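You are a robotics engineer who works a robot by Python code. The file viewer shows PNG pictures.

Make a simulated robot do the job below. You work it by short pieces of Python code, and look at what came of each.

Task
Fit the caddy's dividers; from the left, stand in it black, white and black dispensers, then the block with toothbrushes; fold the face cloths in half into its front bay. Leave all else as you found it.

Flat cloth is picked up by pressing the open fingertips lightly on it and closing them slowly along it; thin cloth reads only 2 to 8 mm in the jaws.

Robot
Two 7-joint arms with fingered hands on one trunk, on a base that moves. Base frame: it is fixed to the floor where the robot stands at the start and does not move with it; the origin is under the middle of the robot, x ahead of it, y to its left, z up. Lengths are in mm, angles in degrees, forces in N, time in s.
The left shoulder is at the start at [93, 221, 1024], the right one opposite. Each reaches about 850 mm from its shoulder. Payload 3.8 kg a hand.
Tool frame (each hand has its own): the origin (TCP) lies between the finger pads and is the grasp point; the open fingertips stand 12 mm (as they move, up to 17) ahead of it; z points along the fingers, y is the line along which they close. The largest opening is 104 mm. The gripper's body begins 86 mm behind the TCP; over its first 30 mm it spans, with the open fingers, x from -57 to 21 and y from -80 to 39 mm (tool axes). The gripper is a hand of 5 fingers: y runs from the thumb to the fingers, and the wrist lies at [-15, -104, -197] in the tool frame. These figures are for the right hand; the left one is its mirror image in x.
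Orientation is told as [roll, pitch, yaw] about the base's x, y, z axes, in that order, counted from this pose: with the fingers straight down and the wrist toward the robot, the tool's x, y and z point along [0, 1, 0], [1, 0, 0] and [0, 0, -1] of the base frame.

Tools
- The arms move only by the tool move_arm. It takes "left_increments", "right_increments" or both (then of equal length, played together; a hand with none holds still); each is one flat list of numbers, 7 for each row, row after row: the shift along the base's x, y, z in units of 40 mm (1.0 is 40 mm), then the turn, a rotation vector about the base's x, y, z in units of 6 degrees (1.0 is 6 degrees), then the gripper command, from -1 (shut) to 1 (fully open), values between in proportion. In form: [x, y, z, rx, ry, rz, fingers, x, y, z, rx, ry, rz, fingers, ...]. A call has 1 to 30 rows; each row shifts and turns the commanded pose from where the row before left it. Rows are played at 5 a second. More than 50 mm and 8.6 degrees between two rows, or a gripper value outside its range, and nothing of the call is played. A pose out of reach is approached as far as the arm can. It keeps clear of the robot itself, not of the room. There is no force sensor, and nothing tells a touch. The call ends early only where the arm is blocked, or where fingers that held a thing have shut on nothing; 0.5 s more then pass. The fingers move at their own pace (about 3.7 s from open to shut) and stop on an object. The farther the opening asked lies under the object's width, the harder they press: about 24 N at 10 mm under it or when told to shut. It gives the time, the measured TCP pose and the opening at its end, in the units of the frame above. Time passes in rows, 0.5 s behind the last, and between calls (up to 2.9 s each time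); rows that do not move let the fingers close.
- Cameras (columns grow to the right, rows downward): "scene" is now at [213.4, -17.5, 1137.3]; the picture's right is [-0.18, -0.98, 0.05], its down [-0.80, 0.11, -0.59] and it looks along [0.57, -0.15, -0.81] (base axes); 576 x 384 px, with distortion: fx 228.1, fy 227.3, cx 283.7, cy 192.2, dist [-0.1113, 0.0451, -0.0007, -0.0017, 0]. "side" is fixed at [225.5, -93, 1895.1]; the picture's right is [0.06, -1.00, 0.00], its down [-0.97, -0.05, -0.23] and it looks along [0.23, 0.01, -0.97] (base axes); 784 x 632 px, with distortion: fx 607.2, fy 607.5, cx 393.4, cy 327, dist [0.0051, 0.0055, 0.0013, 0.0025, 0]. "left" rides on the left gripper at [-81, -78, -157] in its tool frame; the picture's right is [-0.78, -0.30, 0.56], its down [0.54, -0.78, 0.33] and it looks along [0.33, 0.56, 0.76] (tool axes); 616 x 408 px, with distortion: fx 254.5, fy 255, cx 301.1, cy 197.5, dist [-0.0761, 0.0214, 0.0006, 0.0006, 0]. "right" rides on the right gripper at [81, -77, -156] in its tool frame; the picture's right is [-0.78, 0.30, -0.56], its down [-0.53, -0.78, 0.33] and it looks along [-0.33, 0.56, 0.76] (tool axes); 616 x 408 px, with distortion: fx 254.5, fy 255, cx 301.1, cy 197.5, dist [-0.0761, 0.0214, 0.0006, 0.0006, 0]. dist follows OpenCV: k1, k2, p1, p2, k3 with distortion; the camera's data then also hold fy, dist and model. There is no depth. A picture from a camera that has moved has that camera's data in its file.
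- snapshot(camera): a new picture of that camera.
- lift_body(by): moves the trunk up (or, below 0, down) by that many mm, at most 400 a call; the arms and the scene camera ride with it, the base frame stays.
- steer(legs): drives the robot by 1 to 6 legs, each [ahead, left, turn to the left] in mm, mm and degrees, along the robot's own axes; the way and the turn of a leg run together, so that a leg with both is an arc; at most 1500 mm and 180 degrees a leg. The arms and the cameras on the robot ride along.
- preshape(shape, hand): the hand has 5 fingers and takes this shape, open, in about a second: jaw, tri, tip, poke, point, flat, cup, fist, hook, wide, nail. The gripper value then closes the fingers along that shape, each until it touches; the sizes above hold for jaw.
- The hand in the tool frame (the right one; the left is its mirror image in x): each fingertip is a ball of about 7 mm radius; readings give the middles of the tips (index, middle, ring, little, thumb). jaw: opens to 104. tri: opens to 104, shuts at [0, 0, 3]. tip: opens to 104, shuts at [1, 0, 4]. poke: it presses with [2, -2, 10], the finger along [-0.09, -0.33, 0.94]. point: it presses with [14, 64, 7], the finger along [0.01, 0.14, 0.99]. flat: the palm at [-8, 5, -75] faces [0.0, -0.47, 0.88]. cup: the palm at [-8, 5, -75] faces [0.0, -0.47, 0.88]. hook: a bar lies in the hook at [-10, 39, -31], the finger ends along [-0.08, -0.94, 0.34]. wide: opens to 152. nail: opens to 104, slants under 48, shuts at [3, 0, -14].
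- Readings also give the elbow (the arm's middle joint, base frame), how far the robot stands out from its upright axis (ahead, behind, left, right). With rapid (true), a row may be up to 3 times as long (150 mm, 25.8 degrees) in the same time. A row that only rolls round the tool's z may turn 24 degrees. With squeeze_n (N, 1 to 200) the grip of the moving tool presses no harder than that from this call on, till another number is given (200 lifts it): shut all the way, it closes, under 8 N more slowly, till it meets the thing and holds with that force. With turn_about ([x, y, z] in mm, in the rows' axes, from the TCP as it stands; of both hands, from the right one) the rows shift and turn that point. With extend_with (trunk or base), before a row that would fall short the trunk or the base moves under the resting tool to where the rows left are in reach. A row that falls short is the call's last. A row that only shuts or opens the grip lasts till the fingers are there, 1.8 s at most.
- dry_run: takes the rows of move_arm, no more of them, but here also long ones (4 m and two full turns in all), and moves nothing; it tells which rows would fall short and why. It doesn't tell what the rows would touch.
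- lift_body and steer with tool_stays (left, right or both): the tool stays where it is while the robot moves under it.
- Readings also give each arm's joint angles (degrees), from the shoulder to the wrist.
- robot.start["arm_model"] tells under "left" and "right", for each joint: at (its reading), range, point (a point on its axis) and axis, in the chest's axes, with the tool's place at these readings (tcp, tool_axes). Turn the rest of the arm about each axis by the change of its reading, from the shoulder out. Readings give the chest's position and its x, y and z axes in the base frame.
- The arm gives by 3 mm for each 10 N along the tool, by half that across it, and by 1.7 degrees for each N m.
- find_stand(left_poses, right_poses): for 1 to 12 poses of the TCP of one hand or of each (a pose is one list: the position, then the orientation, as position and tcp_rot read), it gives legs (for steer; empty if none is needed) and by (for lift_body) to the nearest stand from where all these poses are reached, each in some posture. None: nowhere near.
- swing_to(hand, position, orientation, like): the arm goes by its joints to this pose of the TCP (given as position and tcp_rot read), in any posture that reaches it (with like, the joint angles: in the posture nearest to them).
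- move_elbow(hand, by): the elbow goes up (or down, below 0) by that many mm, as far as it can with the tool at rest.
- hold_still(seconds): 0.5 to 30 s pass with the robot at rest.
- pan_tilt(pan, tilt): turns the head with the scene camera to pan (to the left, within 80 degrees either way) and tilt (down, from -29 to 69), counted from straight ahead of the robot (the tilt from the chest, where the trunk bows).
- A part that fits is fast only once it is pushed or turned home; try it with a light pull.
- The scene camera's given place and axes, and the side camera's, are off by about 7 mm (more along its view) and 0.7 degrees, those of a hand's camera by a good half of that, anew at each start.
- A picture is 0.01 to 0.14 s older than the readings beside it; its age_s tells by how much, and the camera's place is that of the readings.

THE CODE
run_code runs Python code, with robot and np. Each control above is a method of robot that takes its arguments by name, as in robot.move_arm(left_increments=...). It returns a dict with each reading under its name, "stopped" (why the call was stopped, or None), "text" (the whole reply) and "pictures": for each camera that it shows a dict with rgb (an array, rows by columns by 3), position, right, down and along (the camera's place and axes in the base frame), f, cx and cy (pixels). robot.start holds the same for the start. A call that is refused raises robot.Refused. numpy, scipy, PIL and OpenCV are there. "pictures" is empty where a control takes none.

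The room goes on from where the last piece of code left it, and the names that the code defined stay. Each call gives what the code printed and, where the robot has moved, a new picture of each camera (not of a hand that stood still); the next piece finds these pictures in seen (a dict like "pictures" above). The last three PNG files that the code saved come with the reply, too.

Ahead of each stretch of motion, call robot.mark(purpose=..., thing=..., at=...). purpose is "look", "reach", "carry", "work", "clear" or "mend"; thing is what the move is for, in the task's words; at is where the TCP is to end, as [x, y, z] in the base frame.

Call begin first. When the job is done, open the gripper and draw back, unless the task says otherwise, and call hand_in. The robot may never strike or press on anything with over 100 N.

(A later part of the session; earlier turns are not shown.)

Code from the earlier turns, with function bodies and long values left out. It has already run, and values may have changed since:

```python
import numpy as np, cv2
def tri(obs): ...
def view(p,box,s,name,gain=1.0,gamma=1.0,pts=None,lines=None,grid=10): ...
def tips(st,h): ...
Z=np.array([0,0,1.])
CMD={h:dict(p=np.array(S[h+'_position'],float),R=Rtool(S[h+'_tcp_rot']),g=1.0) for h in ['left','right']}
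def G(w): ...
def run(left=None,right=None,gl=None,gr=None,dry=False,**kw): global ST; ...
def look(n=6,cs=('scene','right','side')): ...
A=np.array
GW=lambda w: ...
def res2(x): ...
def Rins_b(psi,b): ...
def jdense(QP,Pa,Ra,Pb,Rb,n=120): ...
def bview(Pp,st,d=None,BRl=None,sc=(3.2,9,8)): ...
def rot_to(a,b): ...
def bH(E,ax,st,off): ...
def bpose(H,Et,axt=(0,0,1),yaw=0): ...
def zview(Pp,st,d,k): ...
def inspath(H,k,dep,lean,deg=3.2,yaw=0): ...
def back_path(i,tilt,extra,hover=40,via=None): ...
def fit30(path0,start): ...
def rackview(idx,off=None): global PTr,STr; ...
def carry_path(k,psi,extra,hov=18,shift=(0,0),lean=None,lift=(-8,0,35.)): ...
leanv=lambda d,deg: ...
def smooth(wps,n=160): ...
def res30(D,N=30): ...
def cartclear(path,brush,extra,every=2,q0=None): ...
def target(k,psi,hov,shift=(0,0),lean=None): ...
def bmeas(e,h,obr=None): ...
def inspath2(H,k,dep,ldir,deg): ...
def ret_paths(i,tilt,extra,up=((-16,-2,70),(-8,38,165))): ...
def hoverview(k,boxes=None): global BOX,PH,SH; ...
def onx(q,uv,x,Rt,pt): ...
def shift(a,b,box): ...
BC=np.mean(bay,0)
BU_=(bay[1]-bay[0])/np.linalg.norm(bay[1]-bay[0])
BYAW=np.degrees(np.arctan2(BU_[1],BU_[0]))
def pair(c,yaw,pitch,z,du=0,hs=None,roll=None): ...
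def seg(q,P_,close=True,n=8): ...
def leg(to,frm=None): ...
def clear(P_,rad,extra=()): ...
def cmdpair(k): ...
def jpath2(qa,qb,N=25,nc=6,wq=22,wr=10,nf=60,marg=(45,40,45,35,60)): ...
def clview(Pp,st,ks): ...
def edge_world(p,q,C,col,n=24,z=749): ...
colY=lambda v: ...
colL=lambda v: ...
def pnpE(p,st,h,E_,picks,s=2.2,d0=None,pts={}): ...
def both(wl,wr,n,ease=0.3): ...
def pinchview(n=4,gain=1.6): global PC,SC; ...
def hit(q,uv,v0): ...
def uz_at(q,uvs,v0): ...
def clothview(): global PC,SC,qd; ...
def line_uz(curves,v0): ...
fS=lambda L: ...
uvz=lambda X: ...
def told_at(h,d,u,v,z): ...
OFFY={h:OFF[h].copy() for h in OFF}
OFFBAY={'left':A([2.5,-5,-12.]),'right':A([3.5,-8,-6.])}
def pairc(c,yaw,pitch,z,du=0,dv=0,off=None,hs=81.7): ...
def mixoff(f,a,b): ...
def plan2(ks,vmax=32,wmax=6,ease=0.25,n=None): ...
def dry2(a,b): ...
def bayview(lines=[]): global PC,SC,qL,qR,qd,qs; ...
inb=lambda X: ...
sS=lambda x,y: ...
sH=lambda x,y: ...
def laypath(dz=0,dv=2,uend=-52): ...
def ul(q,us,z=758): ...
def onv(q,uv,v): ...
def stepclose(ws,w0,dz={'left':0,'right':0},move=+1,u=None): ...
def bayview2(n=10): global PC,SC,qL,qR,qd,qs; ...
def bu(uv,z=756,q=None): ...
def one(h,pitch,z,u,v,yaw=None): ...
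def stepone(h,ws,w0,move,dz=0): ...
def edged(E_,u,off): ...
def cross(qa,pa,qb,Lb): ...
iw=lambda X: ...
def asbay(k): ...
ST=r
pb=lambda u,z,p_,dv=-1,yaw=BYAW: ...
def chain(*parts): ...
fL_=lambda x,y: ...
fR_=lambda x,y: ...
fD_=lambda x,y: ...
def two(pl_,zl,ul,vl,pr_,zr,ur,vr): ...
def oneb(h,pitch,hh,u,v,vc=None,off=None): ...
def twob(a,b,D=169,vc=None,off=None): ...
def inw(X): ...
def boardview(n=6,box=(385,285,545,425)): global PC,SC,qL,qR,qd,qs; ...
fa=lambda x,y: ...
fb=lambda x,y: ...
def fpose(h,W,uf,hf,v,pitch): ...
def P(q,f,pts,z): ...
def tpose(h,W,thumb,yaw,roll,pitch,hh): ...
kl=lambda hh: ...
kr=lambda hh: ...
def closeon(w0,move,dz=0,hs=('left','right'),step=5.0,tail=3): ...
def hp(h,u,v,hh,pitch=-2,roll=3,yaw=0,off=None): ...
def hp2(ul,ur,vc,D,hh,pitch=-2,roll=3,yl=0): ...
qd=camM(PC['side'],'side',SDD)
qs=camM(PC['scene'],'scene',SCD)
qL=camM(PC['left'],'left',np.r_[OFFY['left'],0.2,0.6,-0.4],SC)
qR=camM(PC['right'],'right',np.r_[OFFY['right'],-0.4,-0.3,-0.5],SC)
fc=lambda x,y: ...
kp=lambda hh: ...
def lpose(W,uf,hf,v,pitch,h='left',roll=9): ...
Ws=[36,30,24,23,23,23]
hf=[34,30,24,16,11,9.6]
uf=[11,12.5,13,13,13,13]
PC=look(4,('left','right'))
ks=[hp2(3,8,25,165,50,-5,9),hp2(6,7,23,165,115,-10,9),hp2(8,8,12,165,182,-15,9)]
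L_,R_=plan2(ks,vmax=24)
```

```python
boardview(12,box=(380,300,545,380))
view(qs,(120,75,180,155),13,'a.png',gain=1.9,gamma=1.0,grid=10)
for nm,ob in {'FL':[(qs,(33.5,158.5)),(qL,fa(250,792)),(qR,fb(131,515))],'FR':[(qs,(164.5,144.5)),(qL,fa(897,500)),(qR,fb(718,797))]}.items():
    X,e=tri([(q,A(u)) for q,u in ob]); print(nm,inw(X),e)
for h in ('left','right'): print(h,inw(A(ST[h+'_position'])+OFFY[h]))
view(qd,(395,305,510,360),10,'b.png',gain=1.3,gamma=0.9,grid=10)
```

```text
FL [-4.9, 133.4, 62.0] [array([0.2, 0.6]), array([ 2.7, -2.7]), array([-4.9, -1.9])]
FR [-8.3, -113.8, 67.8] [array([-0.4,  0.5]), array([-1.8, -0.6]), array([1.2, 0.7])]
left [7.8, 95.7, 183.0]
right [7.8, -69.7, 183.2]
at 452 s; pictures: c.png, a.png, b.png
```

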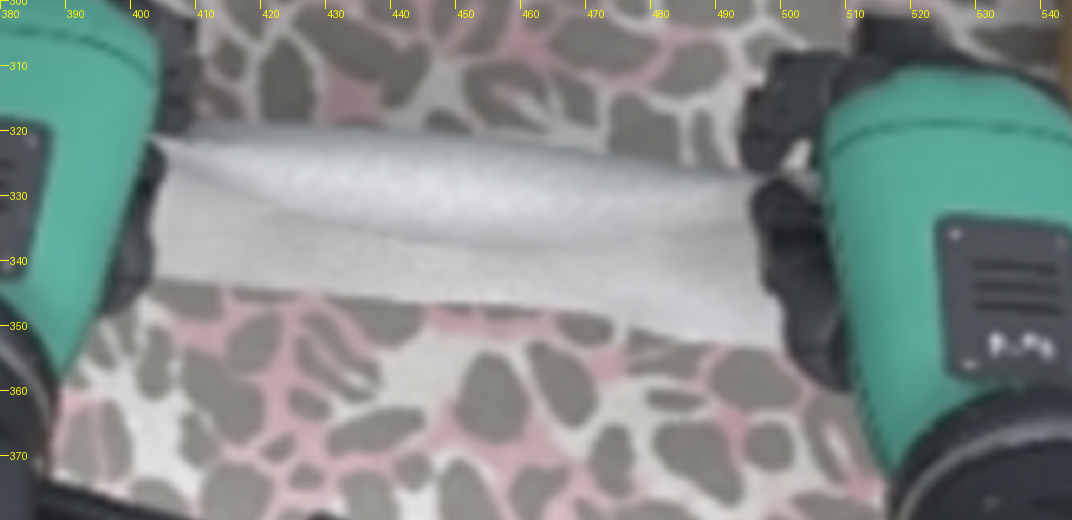

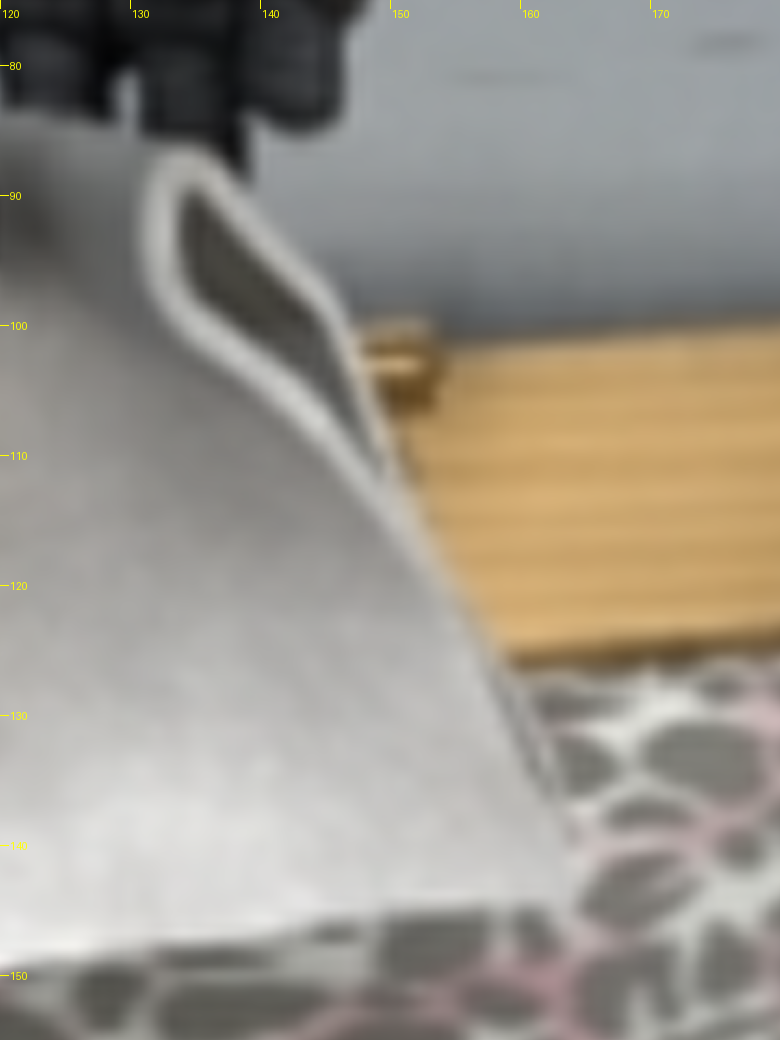

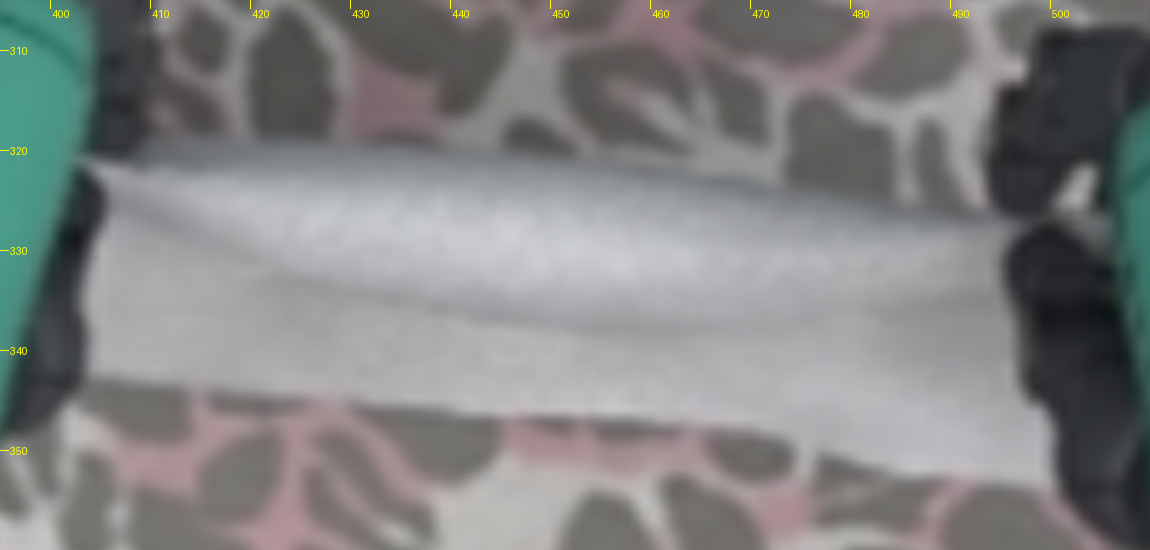

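```python
def pb2(u,z,p_,dv=2,dzl=2,hs=82.5):
    k=pairc(BC,BYAW,p_,z,du=u,dv=dv,hs=hs); return {'left':(k['left'][0]+Z*dzl,k['left'][1]),'right':(k['right'][0]-Z*dzl,k['right'][1])}
k1=[pb2(10,937,-17,dv=250),pb2(14,935,-22,dv=90),pb2(22,924,-27,dv=12),pb2(32,911,-32),pb2(41,898,-37)]
k2=[pb2(58,891,-44),pb2(64,885,-46)]
a,b=chain((k1,dict(vmax=32,ease=0.33)),(k2,dict(n=5,ease=0.4)))
print(len(a))
robot.mark(purpose='carry',thing='white face cloth',at=list(np.round(b[-1][0])))
r=run(left=a,right=b,gl=[-1]*len(a),gr=[-1]*len(a))
_=look(4,('side',)); bayview(); 
view(qd,(535,290,745,430),6,'c.png',gain=1.5,gamma=0.8,grid=10)
```

```text
24
t 457.0 stopped None base [-161.8, -396.6, -4.0] chest [-111.7, -399.2, 1037.0]
left [498.4, -425.2, 900.2] [-9.1, -46.1, -2.4] w 2.6 err [0.2 0.7 1.2] q [98.4, 35.0, -92.0, 110.6, -3.6, -69.7, 98.2] elb [201.9, -54.0, 986.1]
right [490.1, -587.5, 890.2] [9.1, -46.5, -1.7] w 7.0 err [-0.2  0.2  1.2] q [89.3, 60.6, -83.8, 117.5, -7.5, -47.5, 96.4] elb [57.9, -872.0, 977.0]
at 460 s; pictures: scene, right, left, side, a.png, b.png, c.png
```

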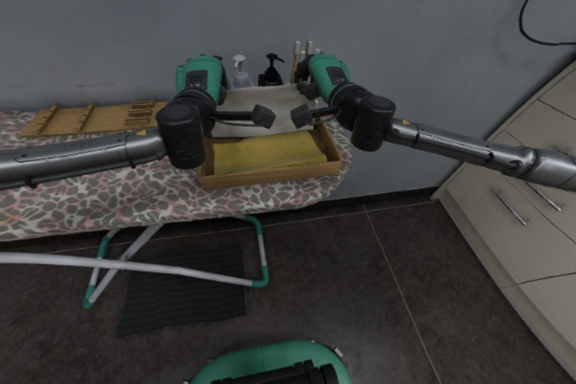

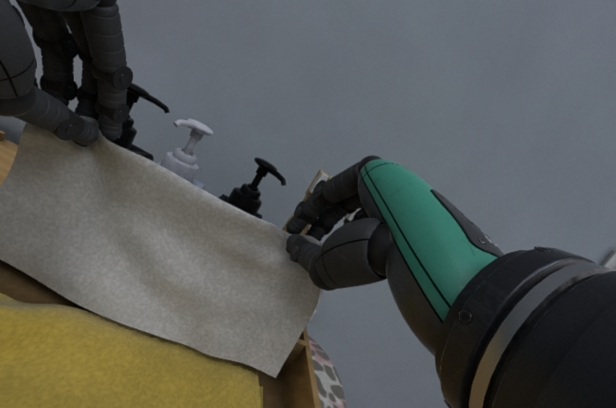

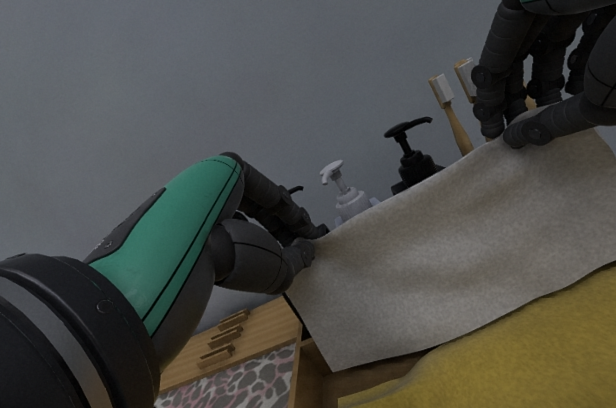

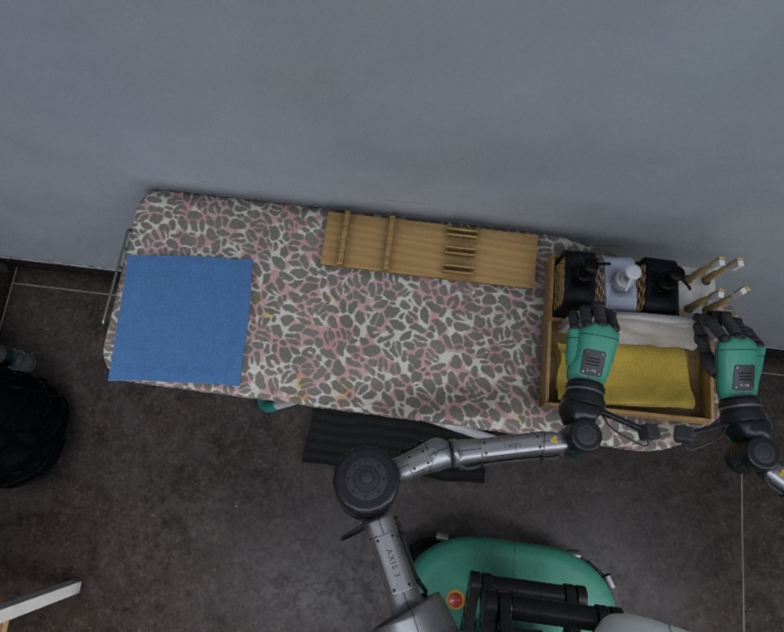

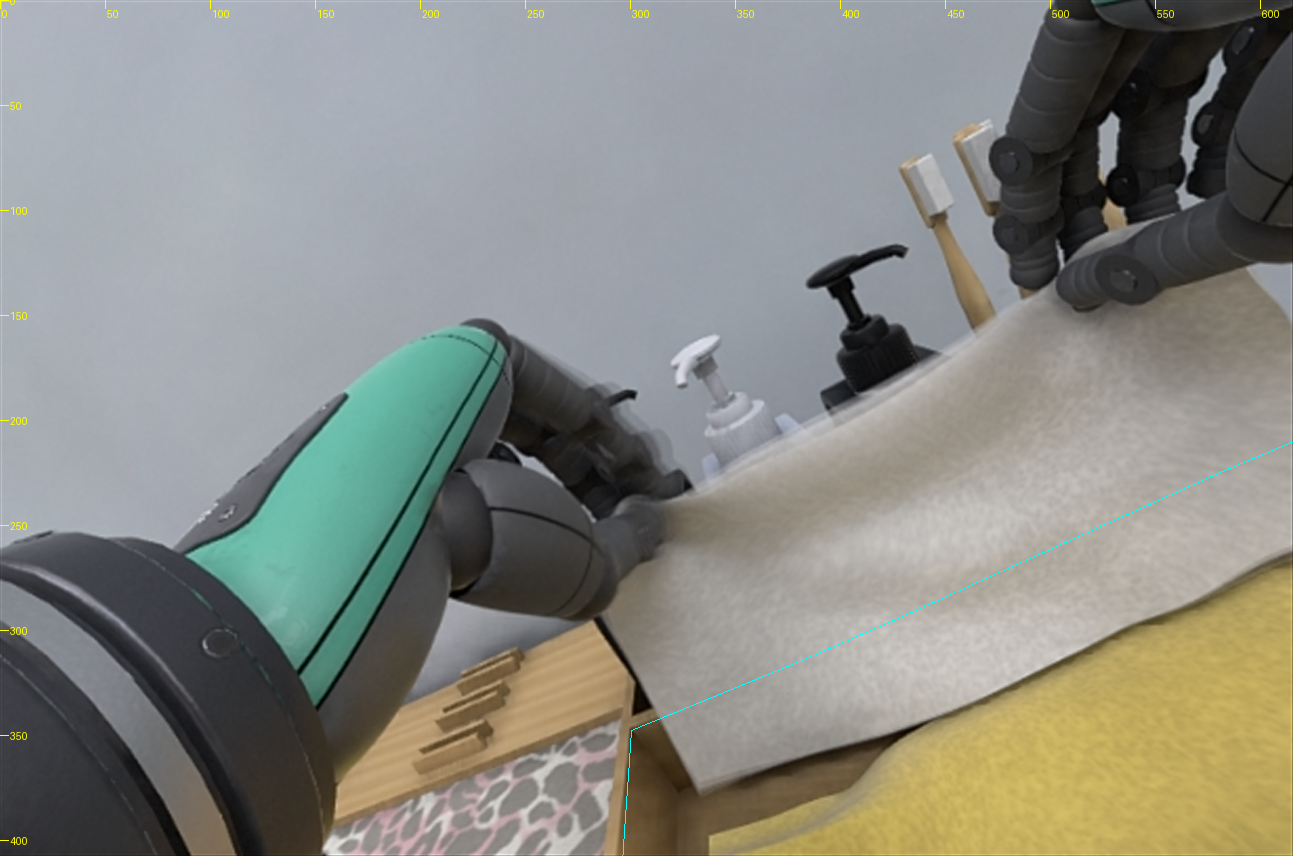

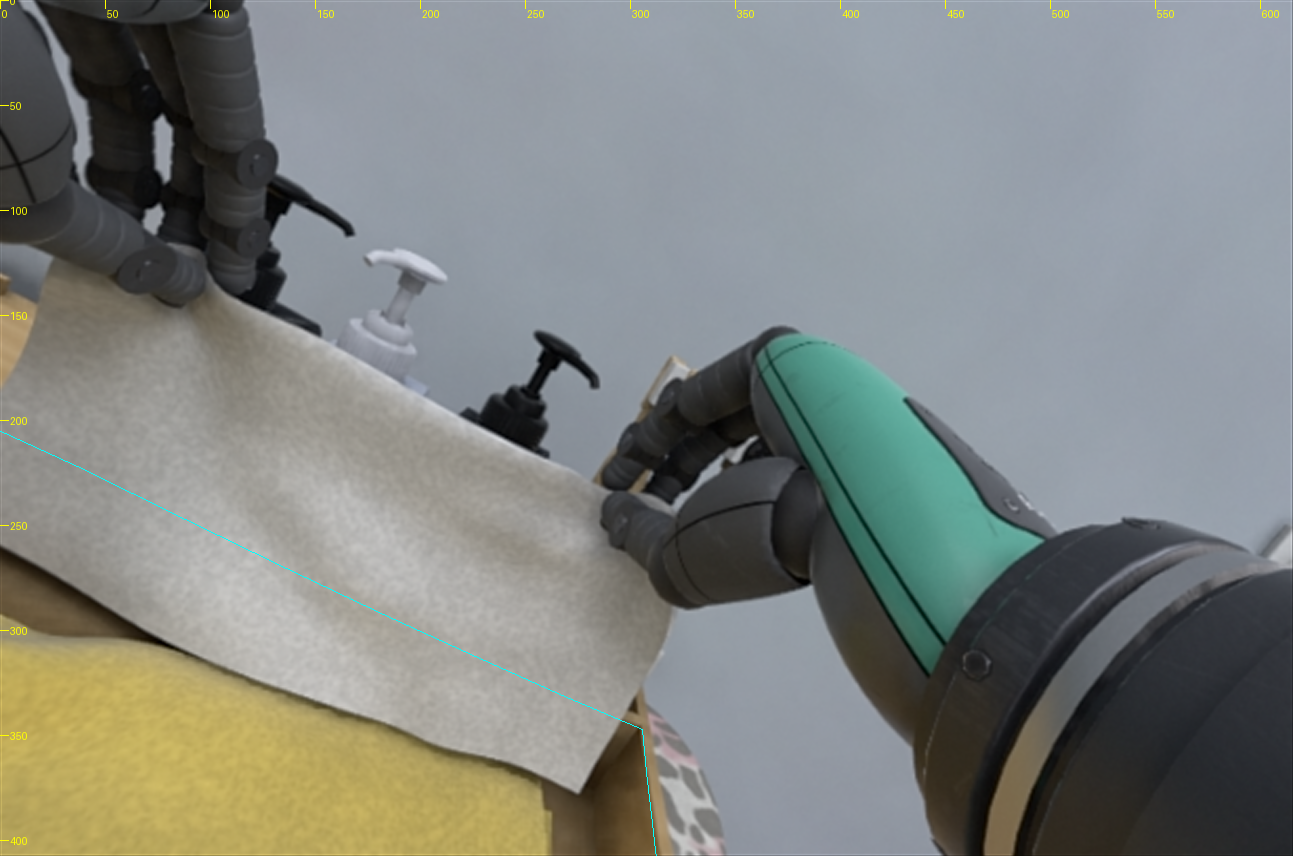

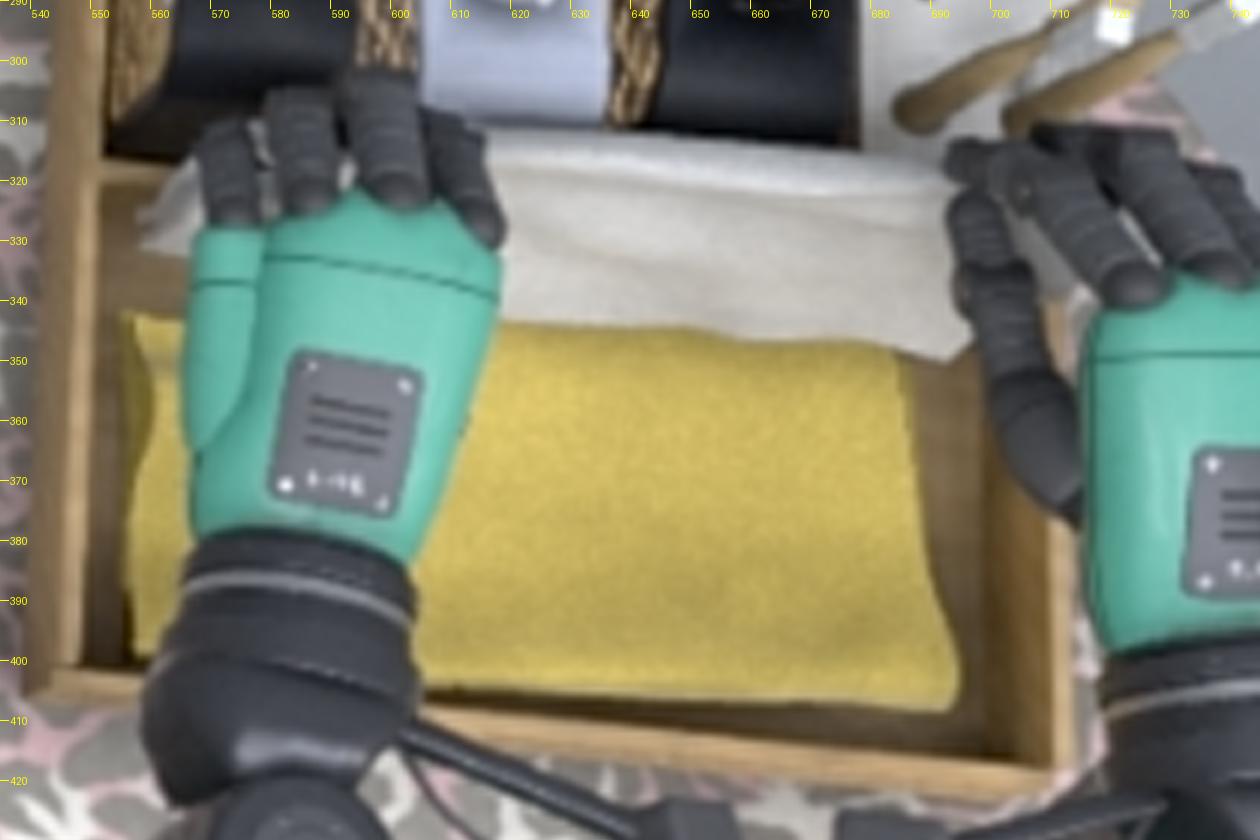

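```python
r=robot.snapshot(camera='left'); print({k:r.get(k) for k in ('time_s','left_width','left_fingertips','right_width','right_fingertips')})
bayview()
view(qL,(230,140,430,408),4,'a.png',gain=2.0,gamma=0.9,grid=20); view(qR,(0,40,200,300),4,'b.png',gain=2.0,gamma=0.9,grid=20)
view(qs,(170,40,350,200),6.5,'c.png',gain=1.5,gamma=0.8,grid=20)
```

```text
{'time_s': None, 'left_width': None, 'left_fingertips': None, 'right_width': None, 'right_fingertips': None}
at 466 s; pictures: a.png, b.png, c.png
```

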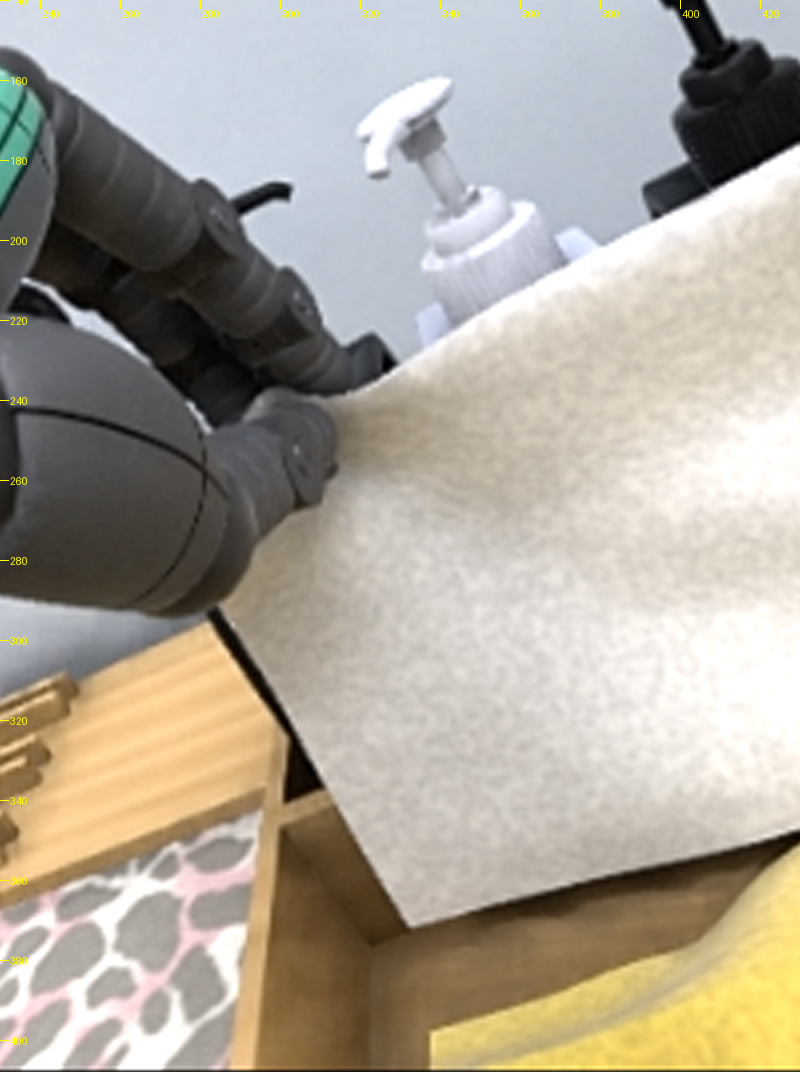

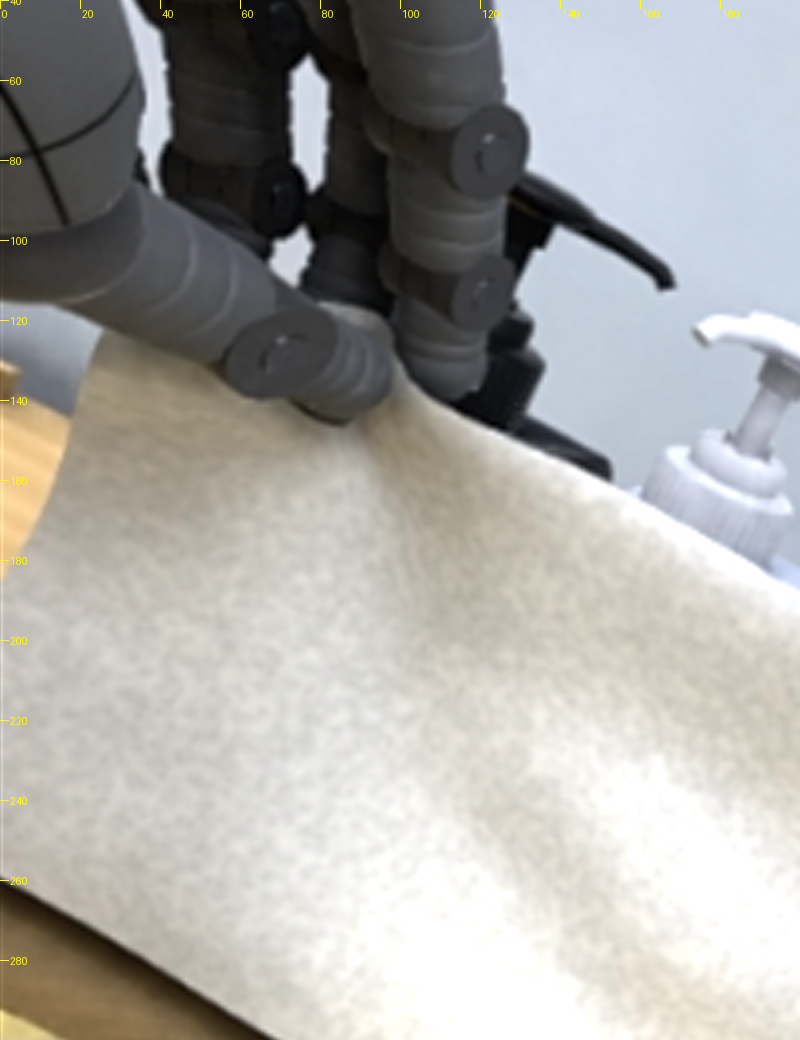

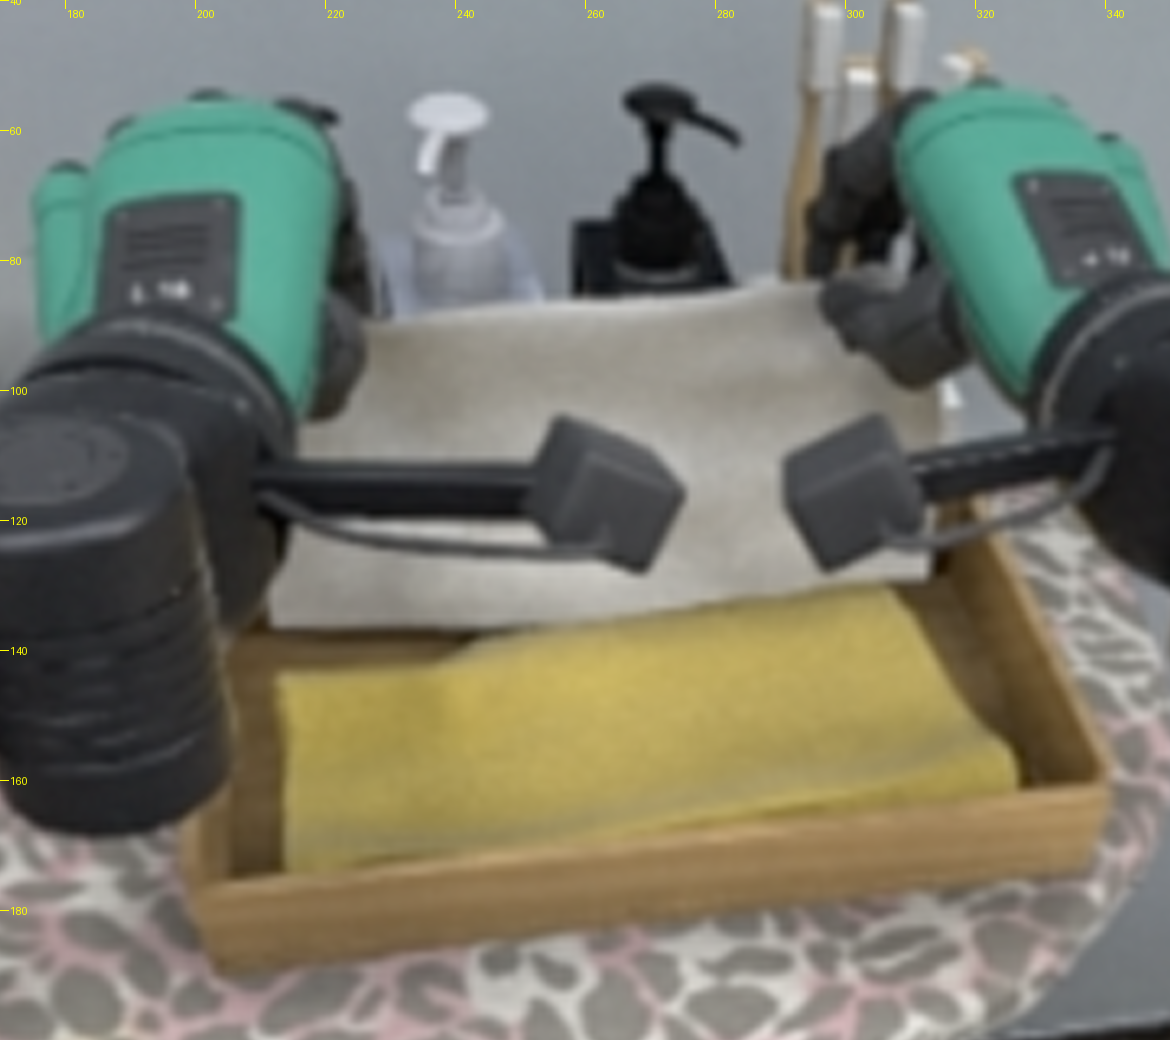

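```python
k3=[pb2(57,875,-44),pb2(42,862,-40),pb2(19,846,-33),pb2(-7,826,-26,dzl=1),pb2(-25,807,-19,dzl=0),pb2(-37,794,-11,dzl=0)]
a,b=plan2(k3,vmax=17,wmax=5,ease=0.2); print(len(a))
robot.mark(purpose='carry',thing='white face cloth',at=list(np.round(b[-1][0])))
r=run(left=a,right=b,gl=[-1]*len(a),gr=[-1]*len(a))
for h in ('left','right'): print(h,[inb(t) for t in tips(ST,h)+OFFBAY[h]])
bayview2(4)
```

```text
12
t 468.9 stopped None base [-161.8, -396.6, -4.0] chest [-111.8, -399.1, 1037.2]
left [397.3, -420.9, 806.6] [-9.0, -10.8, -2.6] w 0.4 err [0.  0.8 0.6] q [96.5, 36.7, -88.0, 117.1, 33.5, -76.4, 89.5] elb [197.1, -46.0, 981.0]
right [389.3, -583.3, 800.8] [9.3, -11.2, -1.8] w 6.2 err [-0.1  0.2  0.8] q [95.9, 64.8, -88.4, 124.9, 38.9, -56.9, 75.3] elb [43.9, -882.9, 998.0]
left [[-25.4, 80.4, 792.4], [-28.6, 97.4, 789.7], [-34.3, 112.3, 791.1], [-33.8, 129.7, 800.0], [-39.6, 88.8, 792.3]]
right [[-23.3, -72.4, 794.6], [-24.6, -90.0, 791.7], [-29.8, -108.2, 791.7], [-30.0, -124.2, 801.6], [-38.1, -77.0, 794.4]]
at 469 s; pictures: scene, right, left, side, c.png, a.png, b.png
```

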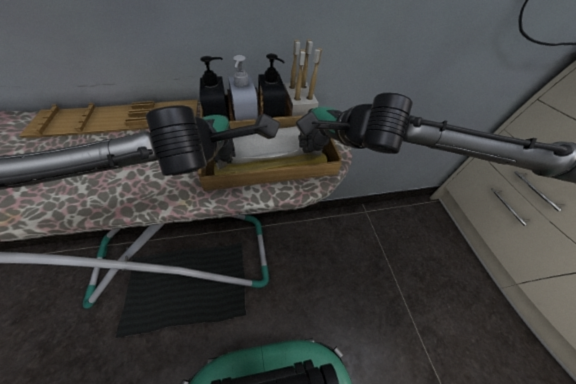

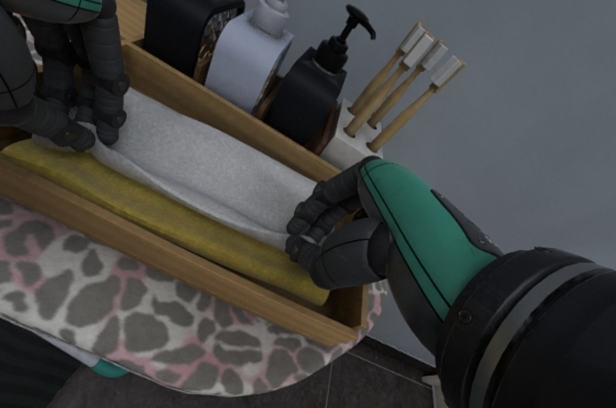

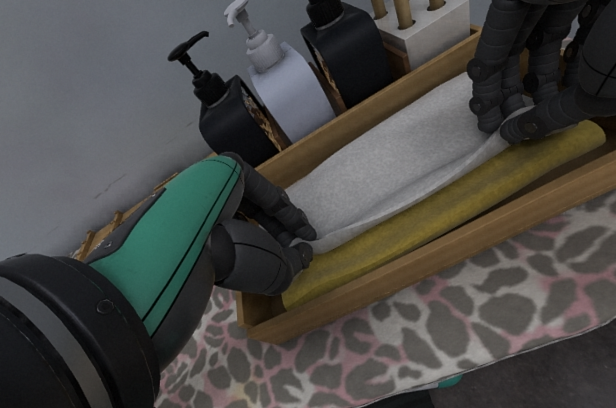

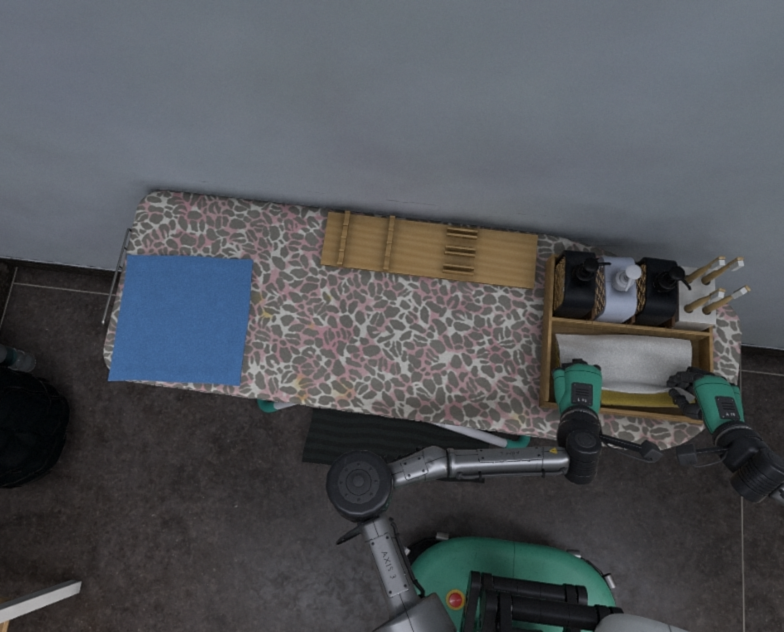

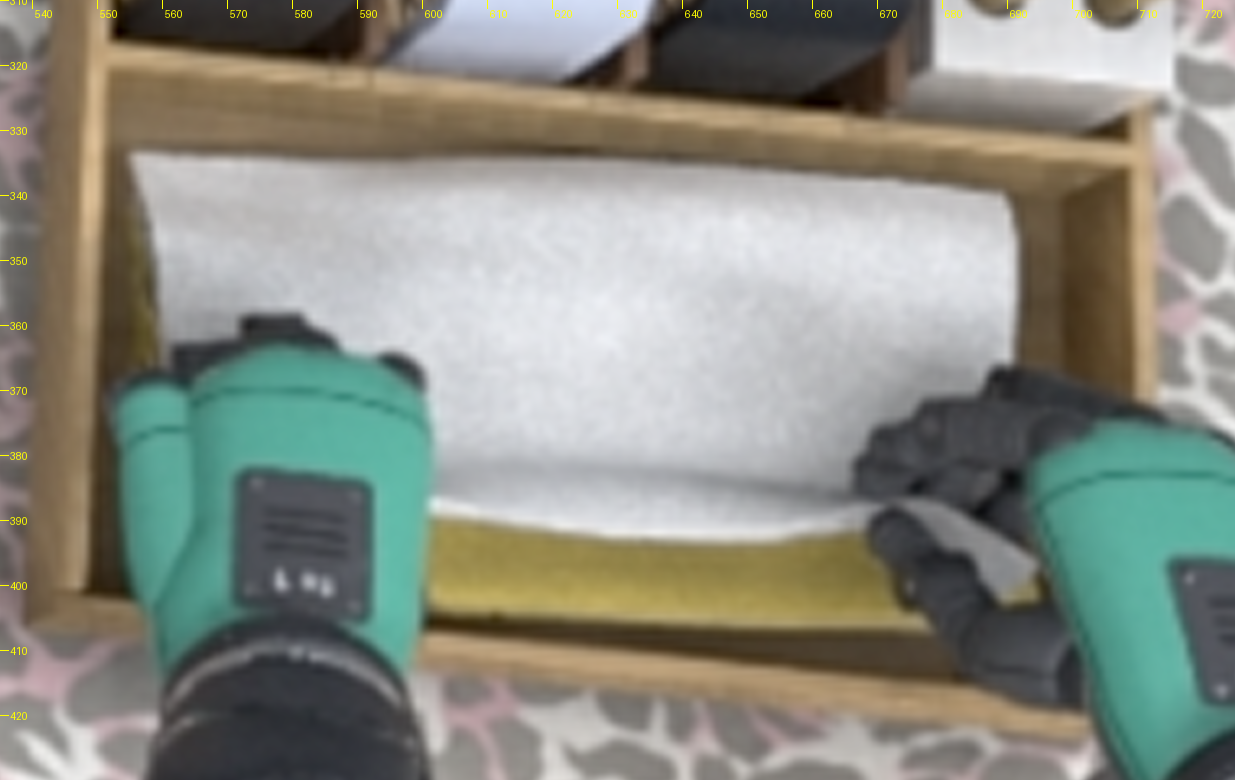

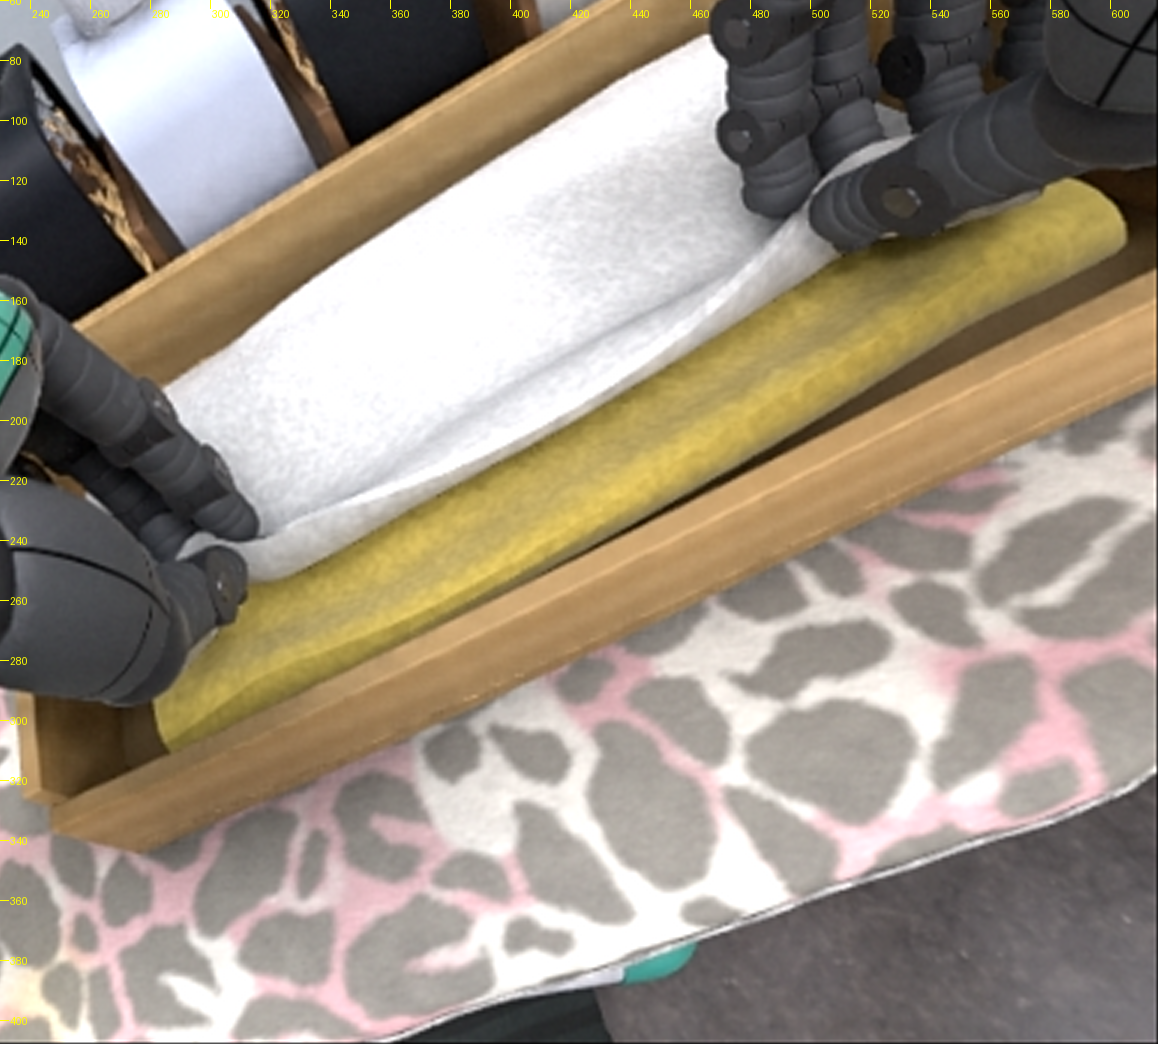

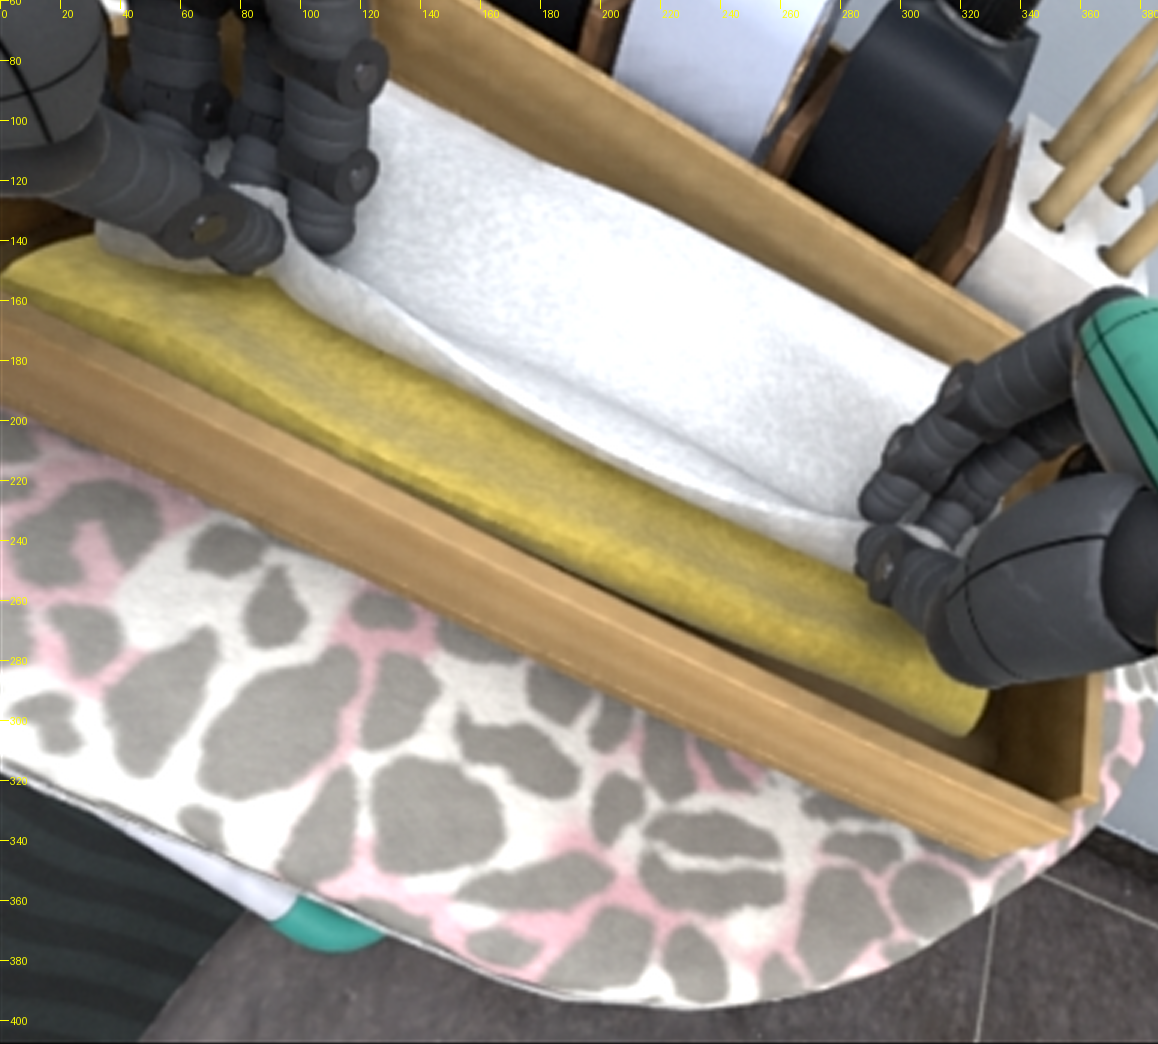

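```python
ks=[pb2(-41,792.5,-10,dzl=0),pb2(-45,792.5,-9,dzl=0),pb2(-49,793,-8,dzl=0),pb2(-50.5,794,-8,dzl=0),pb2(-51,796,-8,dzl=0)]
L_=[k['left'] for k in ks]; R_=[k['right'] for k in ks]; ws=[0,14,18,20,20]
sv={h:dict(CMD[h]) for h in CMD}
for h,p in (('left',L_),('right',R_)): CMD[h]['p'],CMD[h]['R']=p[-1][0].copy(),p[-1][1].copy()
a,b=plan2([pb2(-55,822,-7,dzl=0),pb2(-55,868,-4,dzl=0)],vmax=26); CMD.update(sv)
L_+=a; R_+=b; ws+=[20,22]+[30]*(len(a)-2)
robot.mark(purpose='clear',thing='white face cloth',at=list(np.round(R_[-1][0])))
r=run(left=L_,right=R_,gl=[G(w) for w in ws],gr=[GW(w) for w in ws])
bayview2(6)
view(qL,(230,130,616,408),3,'a.png',gain=1.5,gamma=0.9,grid=20); view(qR,(0,130,386,408),3,'b.png',gain=1.5,gamma=0.9,grid=20)
```

```text
t 471.8 stopped None base [-161.8, -396.6, -4.0] chest [-111.3, -399.0, 1035.6]
left [379.5, -419.2, 881.2] [-9.4, -3.8, -2.7] w 30.2 err [0.2 1.7 1.2] q [103.9, 36.3, -79.7, 116.9, 52.5, -83.7, 83.5] elb [201.9, -47.0, 1016.0]
right [370.8, -582.1, 875.0] [9.4, -4.3, -1.5] w 29.2 err [-0.6  0.7  1. ] q [106.4, 64.8, -83.0, 125.1, 61.2, -67.3, 66.3] elb [46.9, -882.9, 1026.2]
at 472 s; pictures: scene, right, left, side, c.png, a.png, b.png
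```

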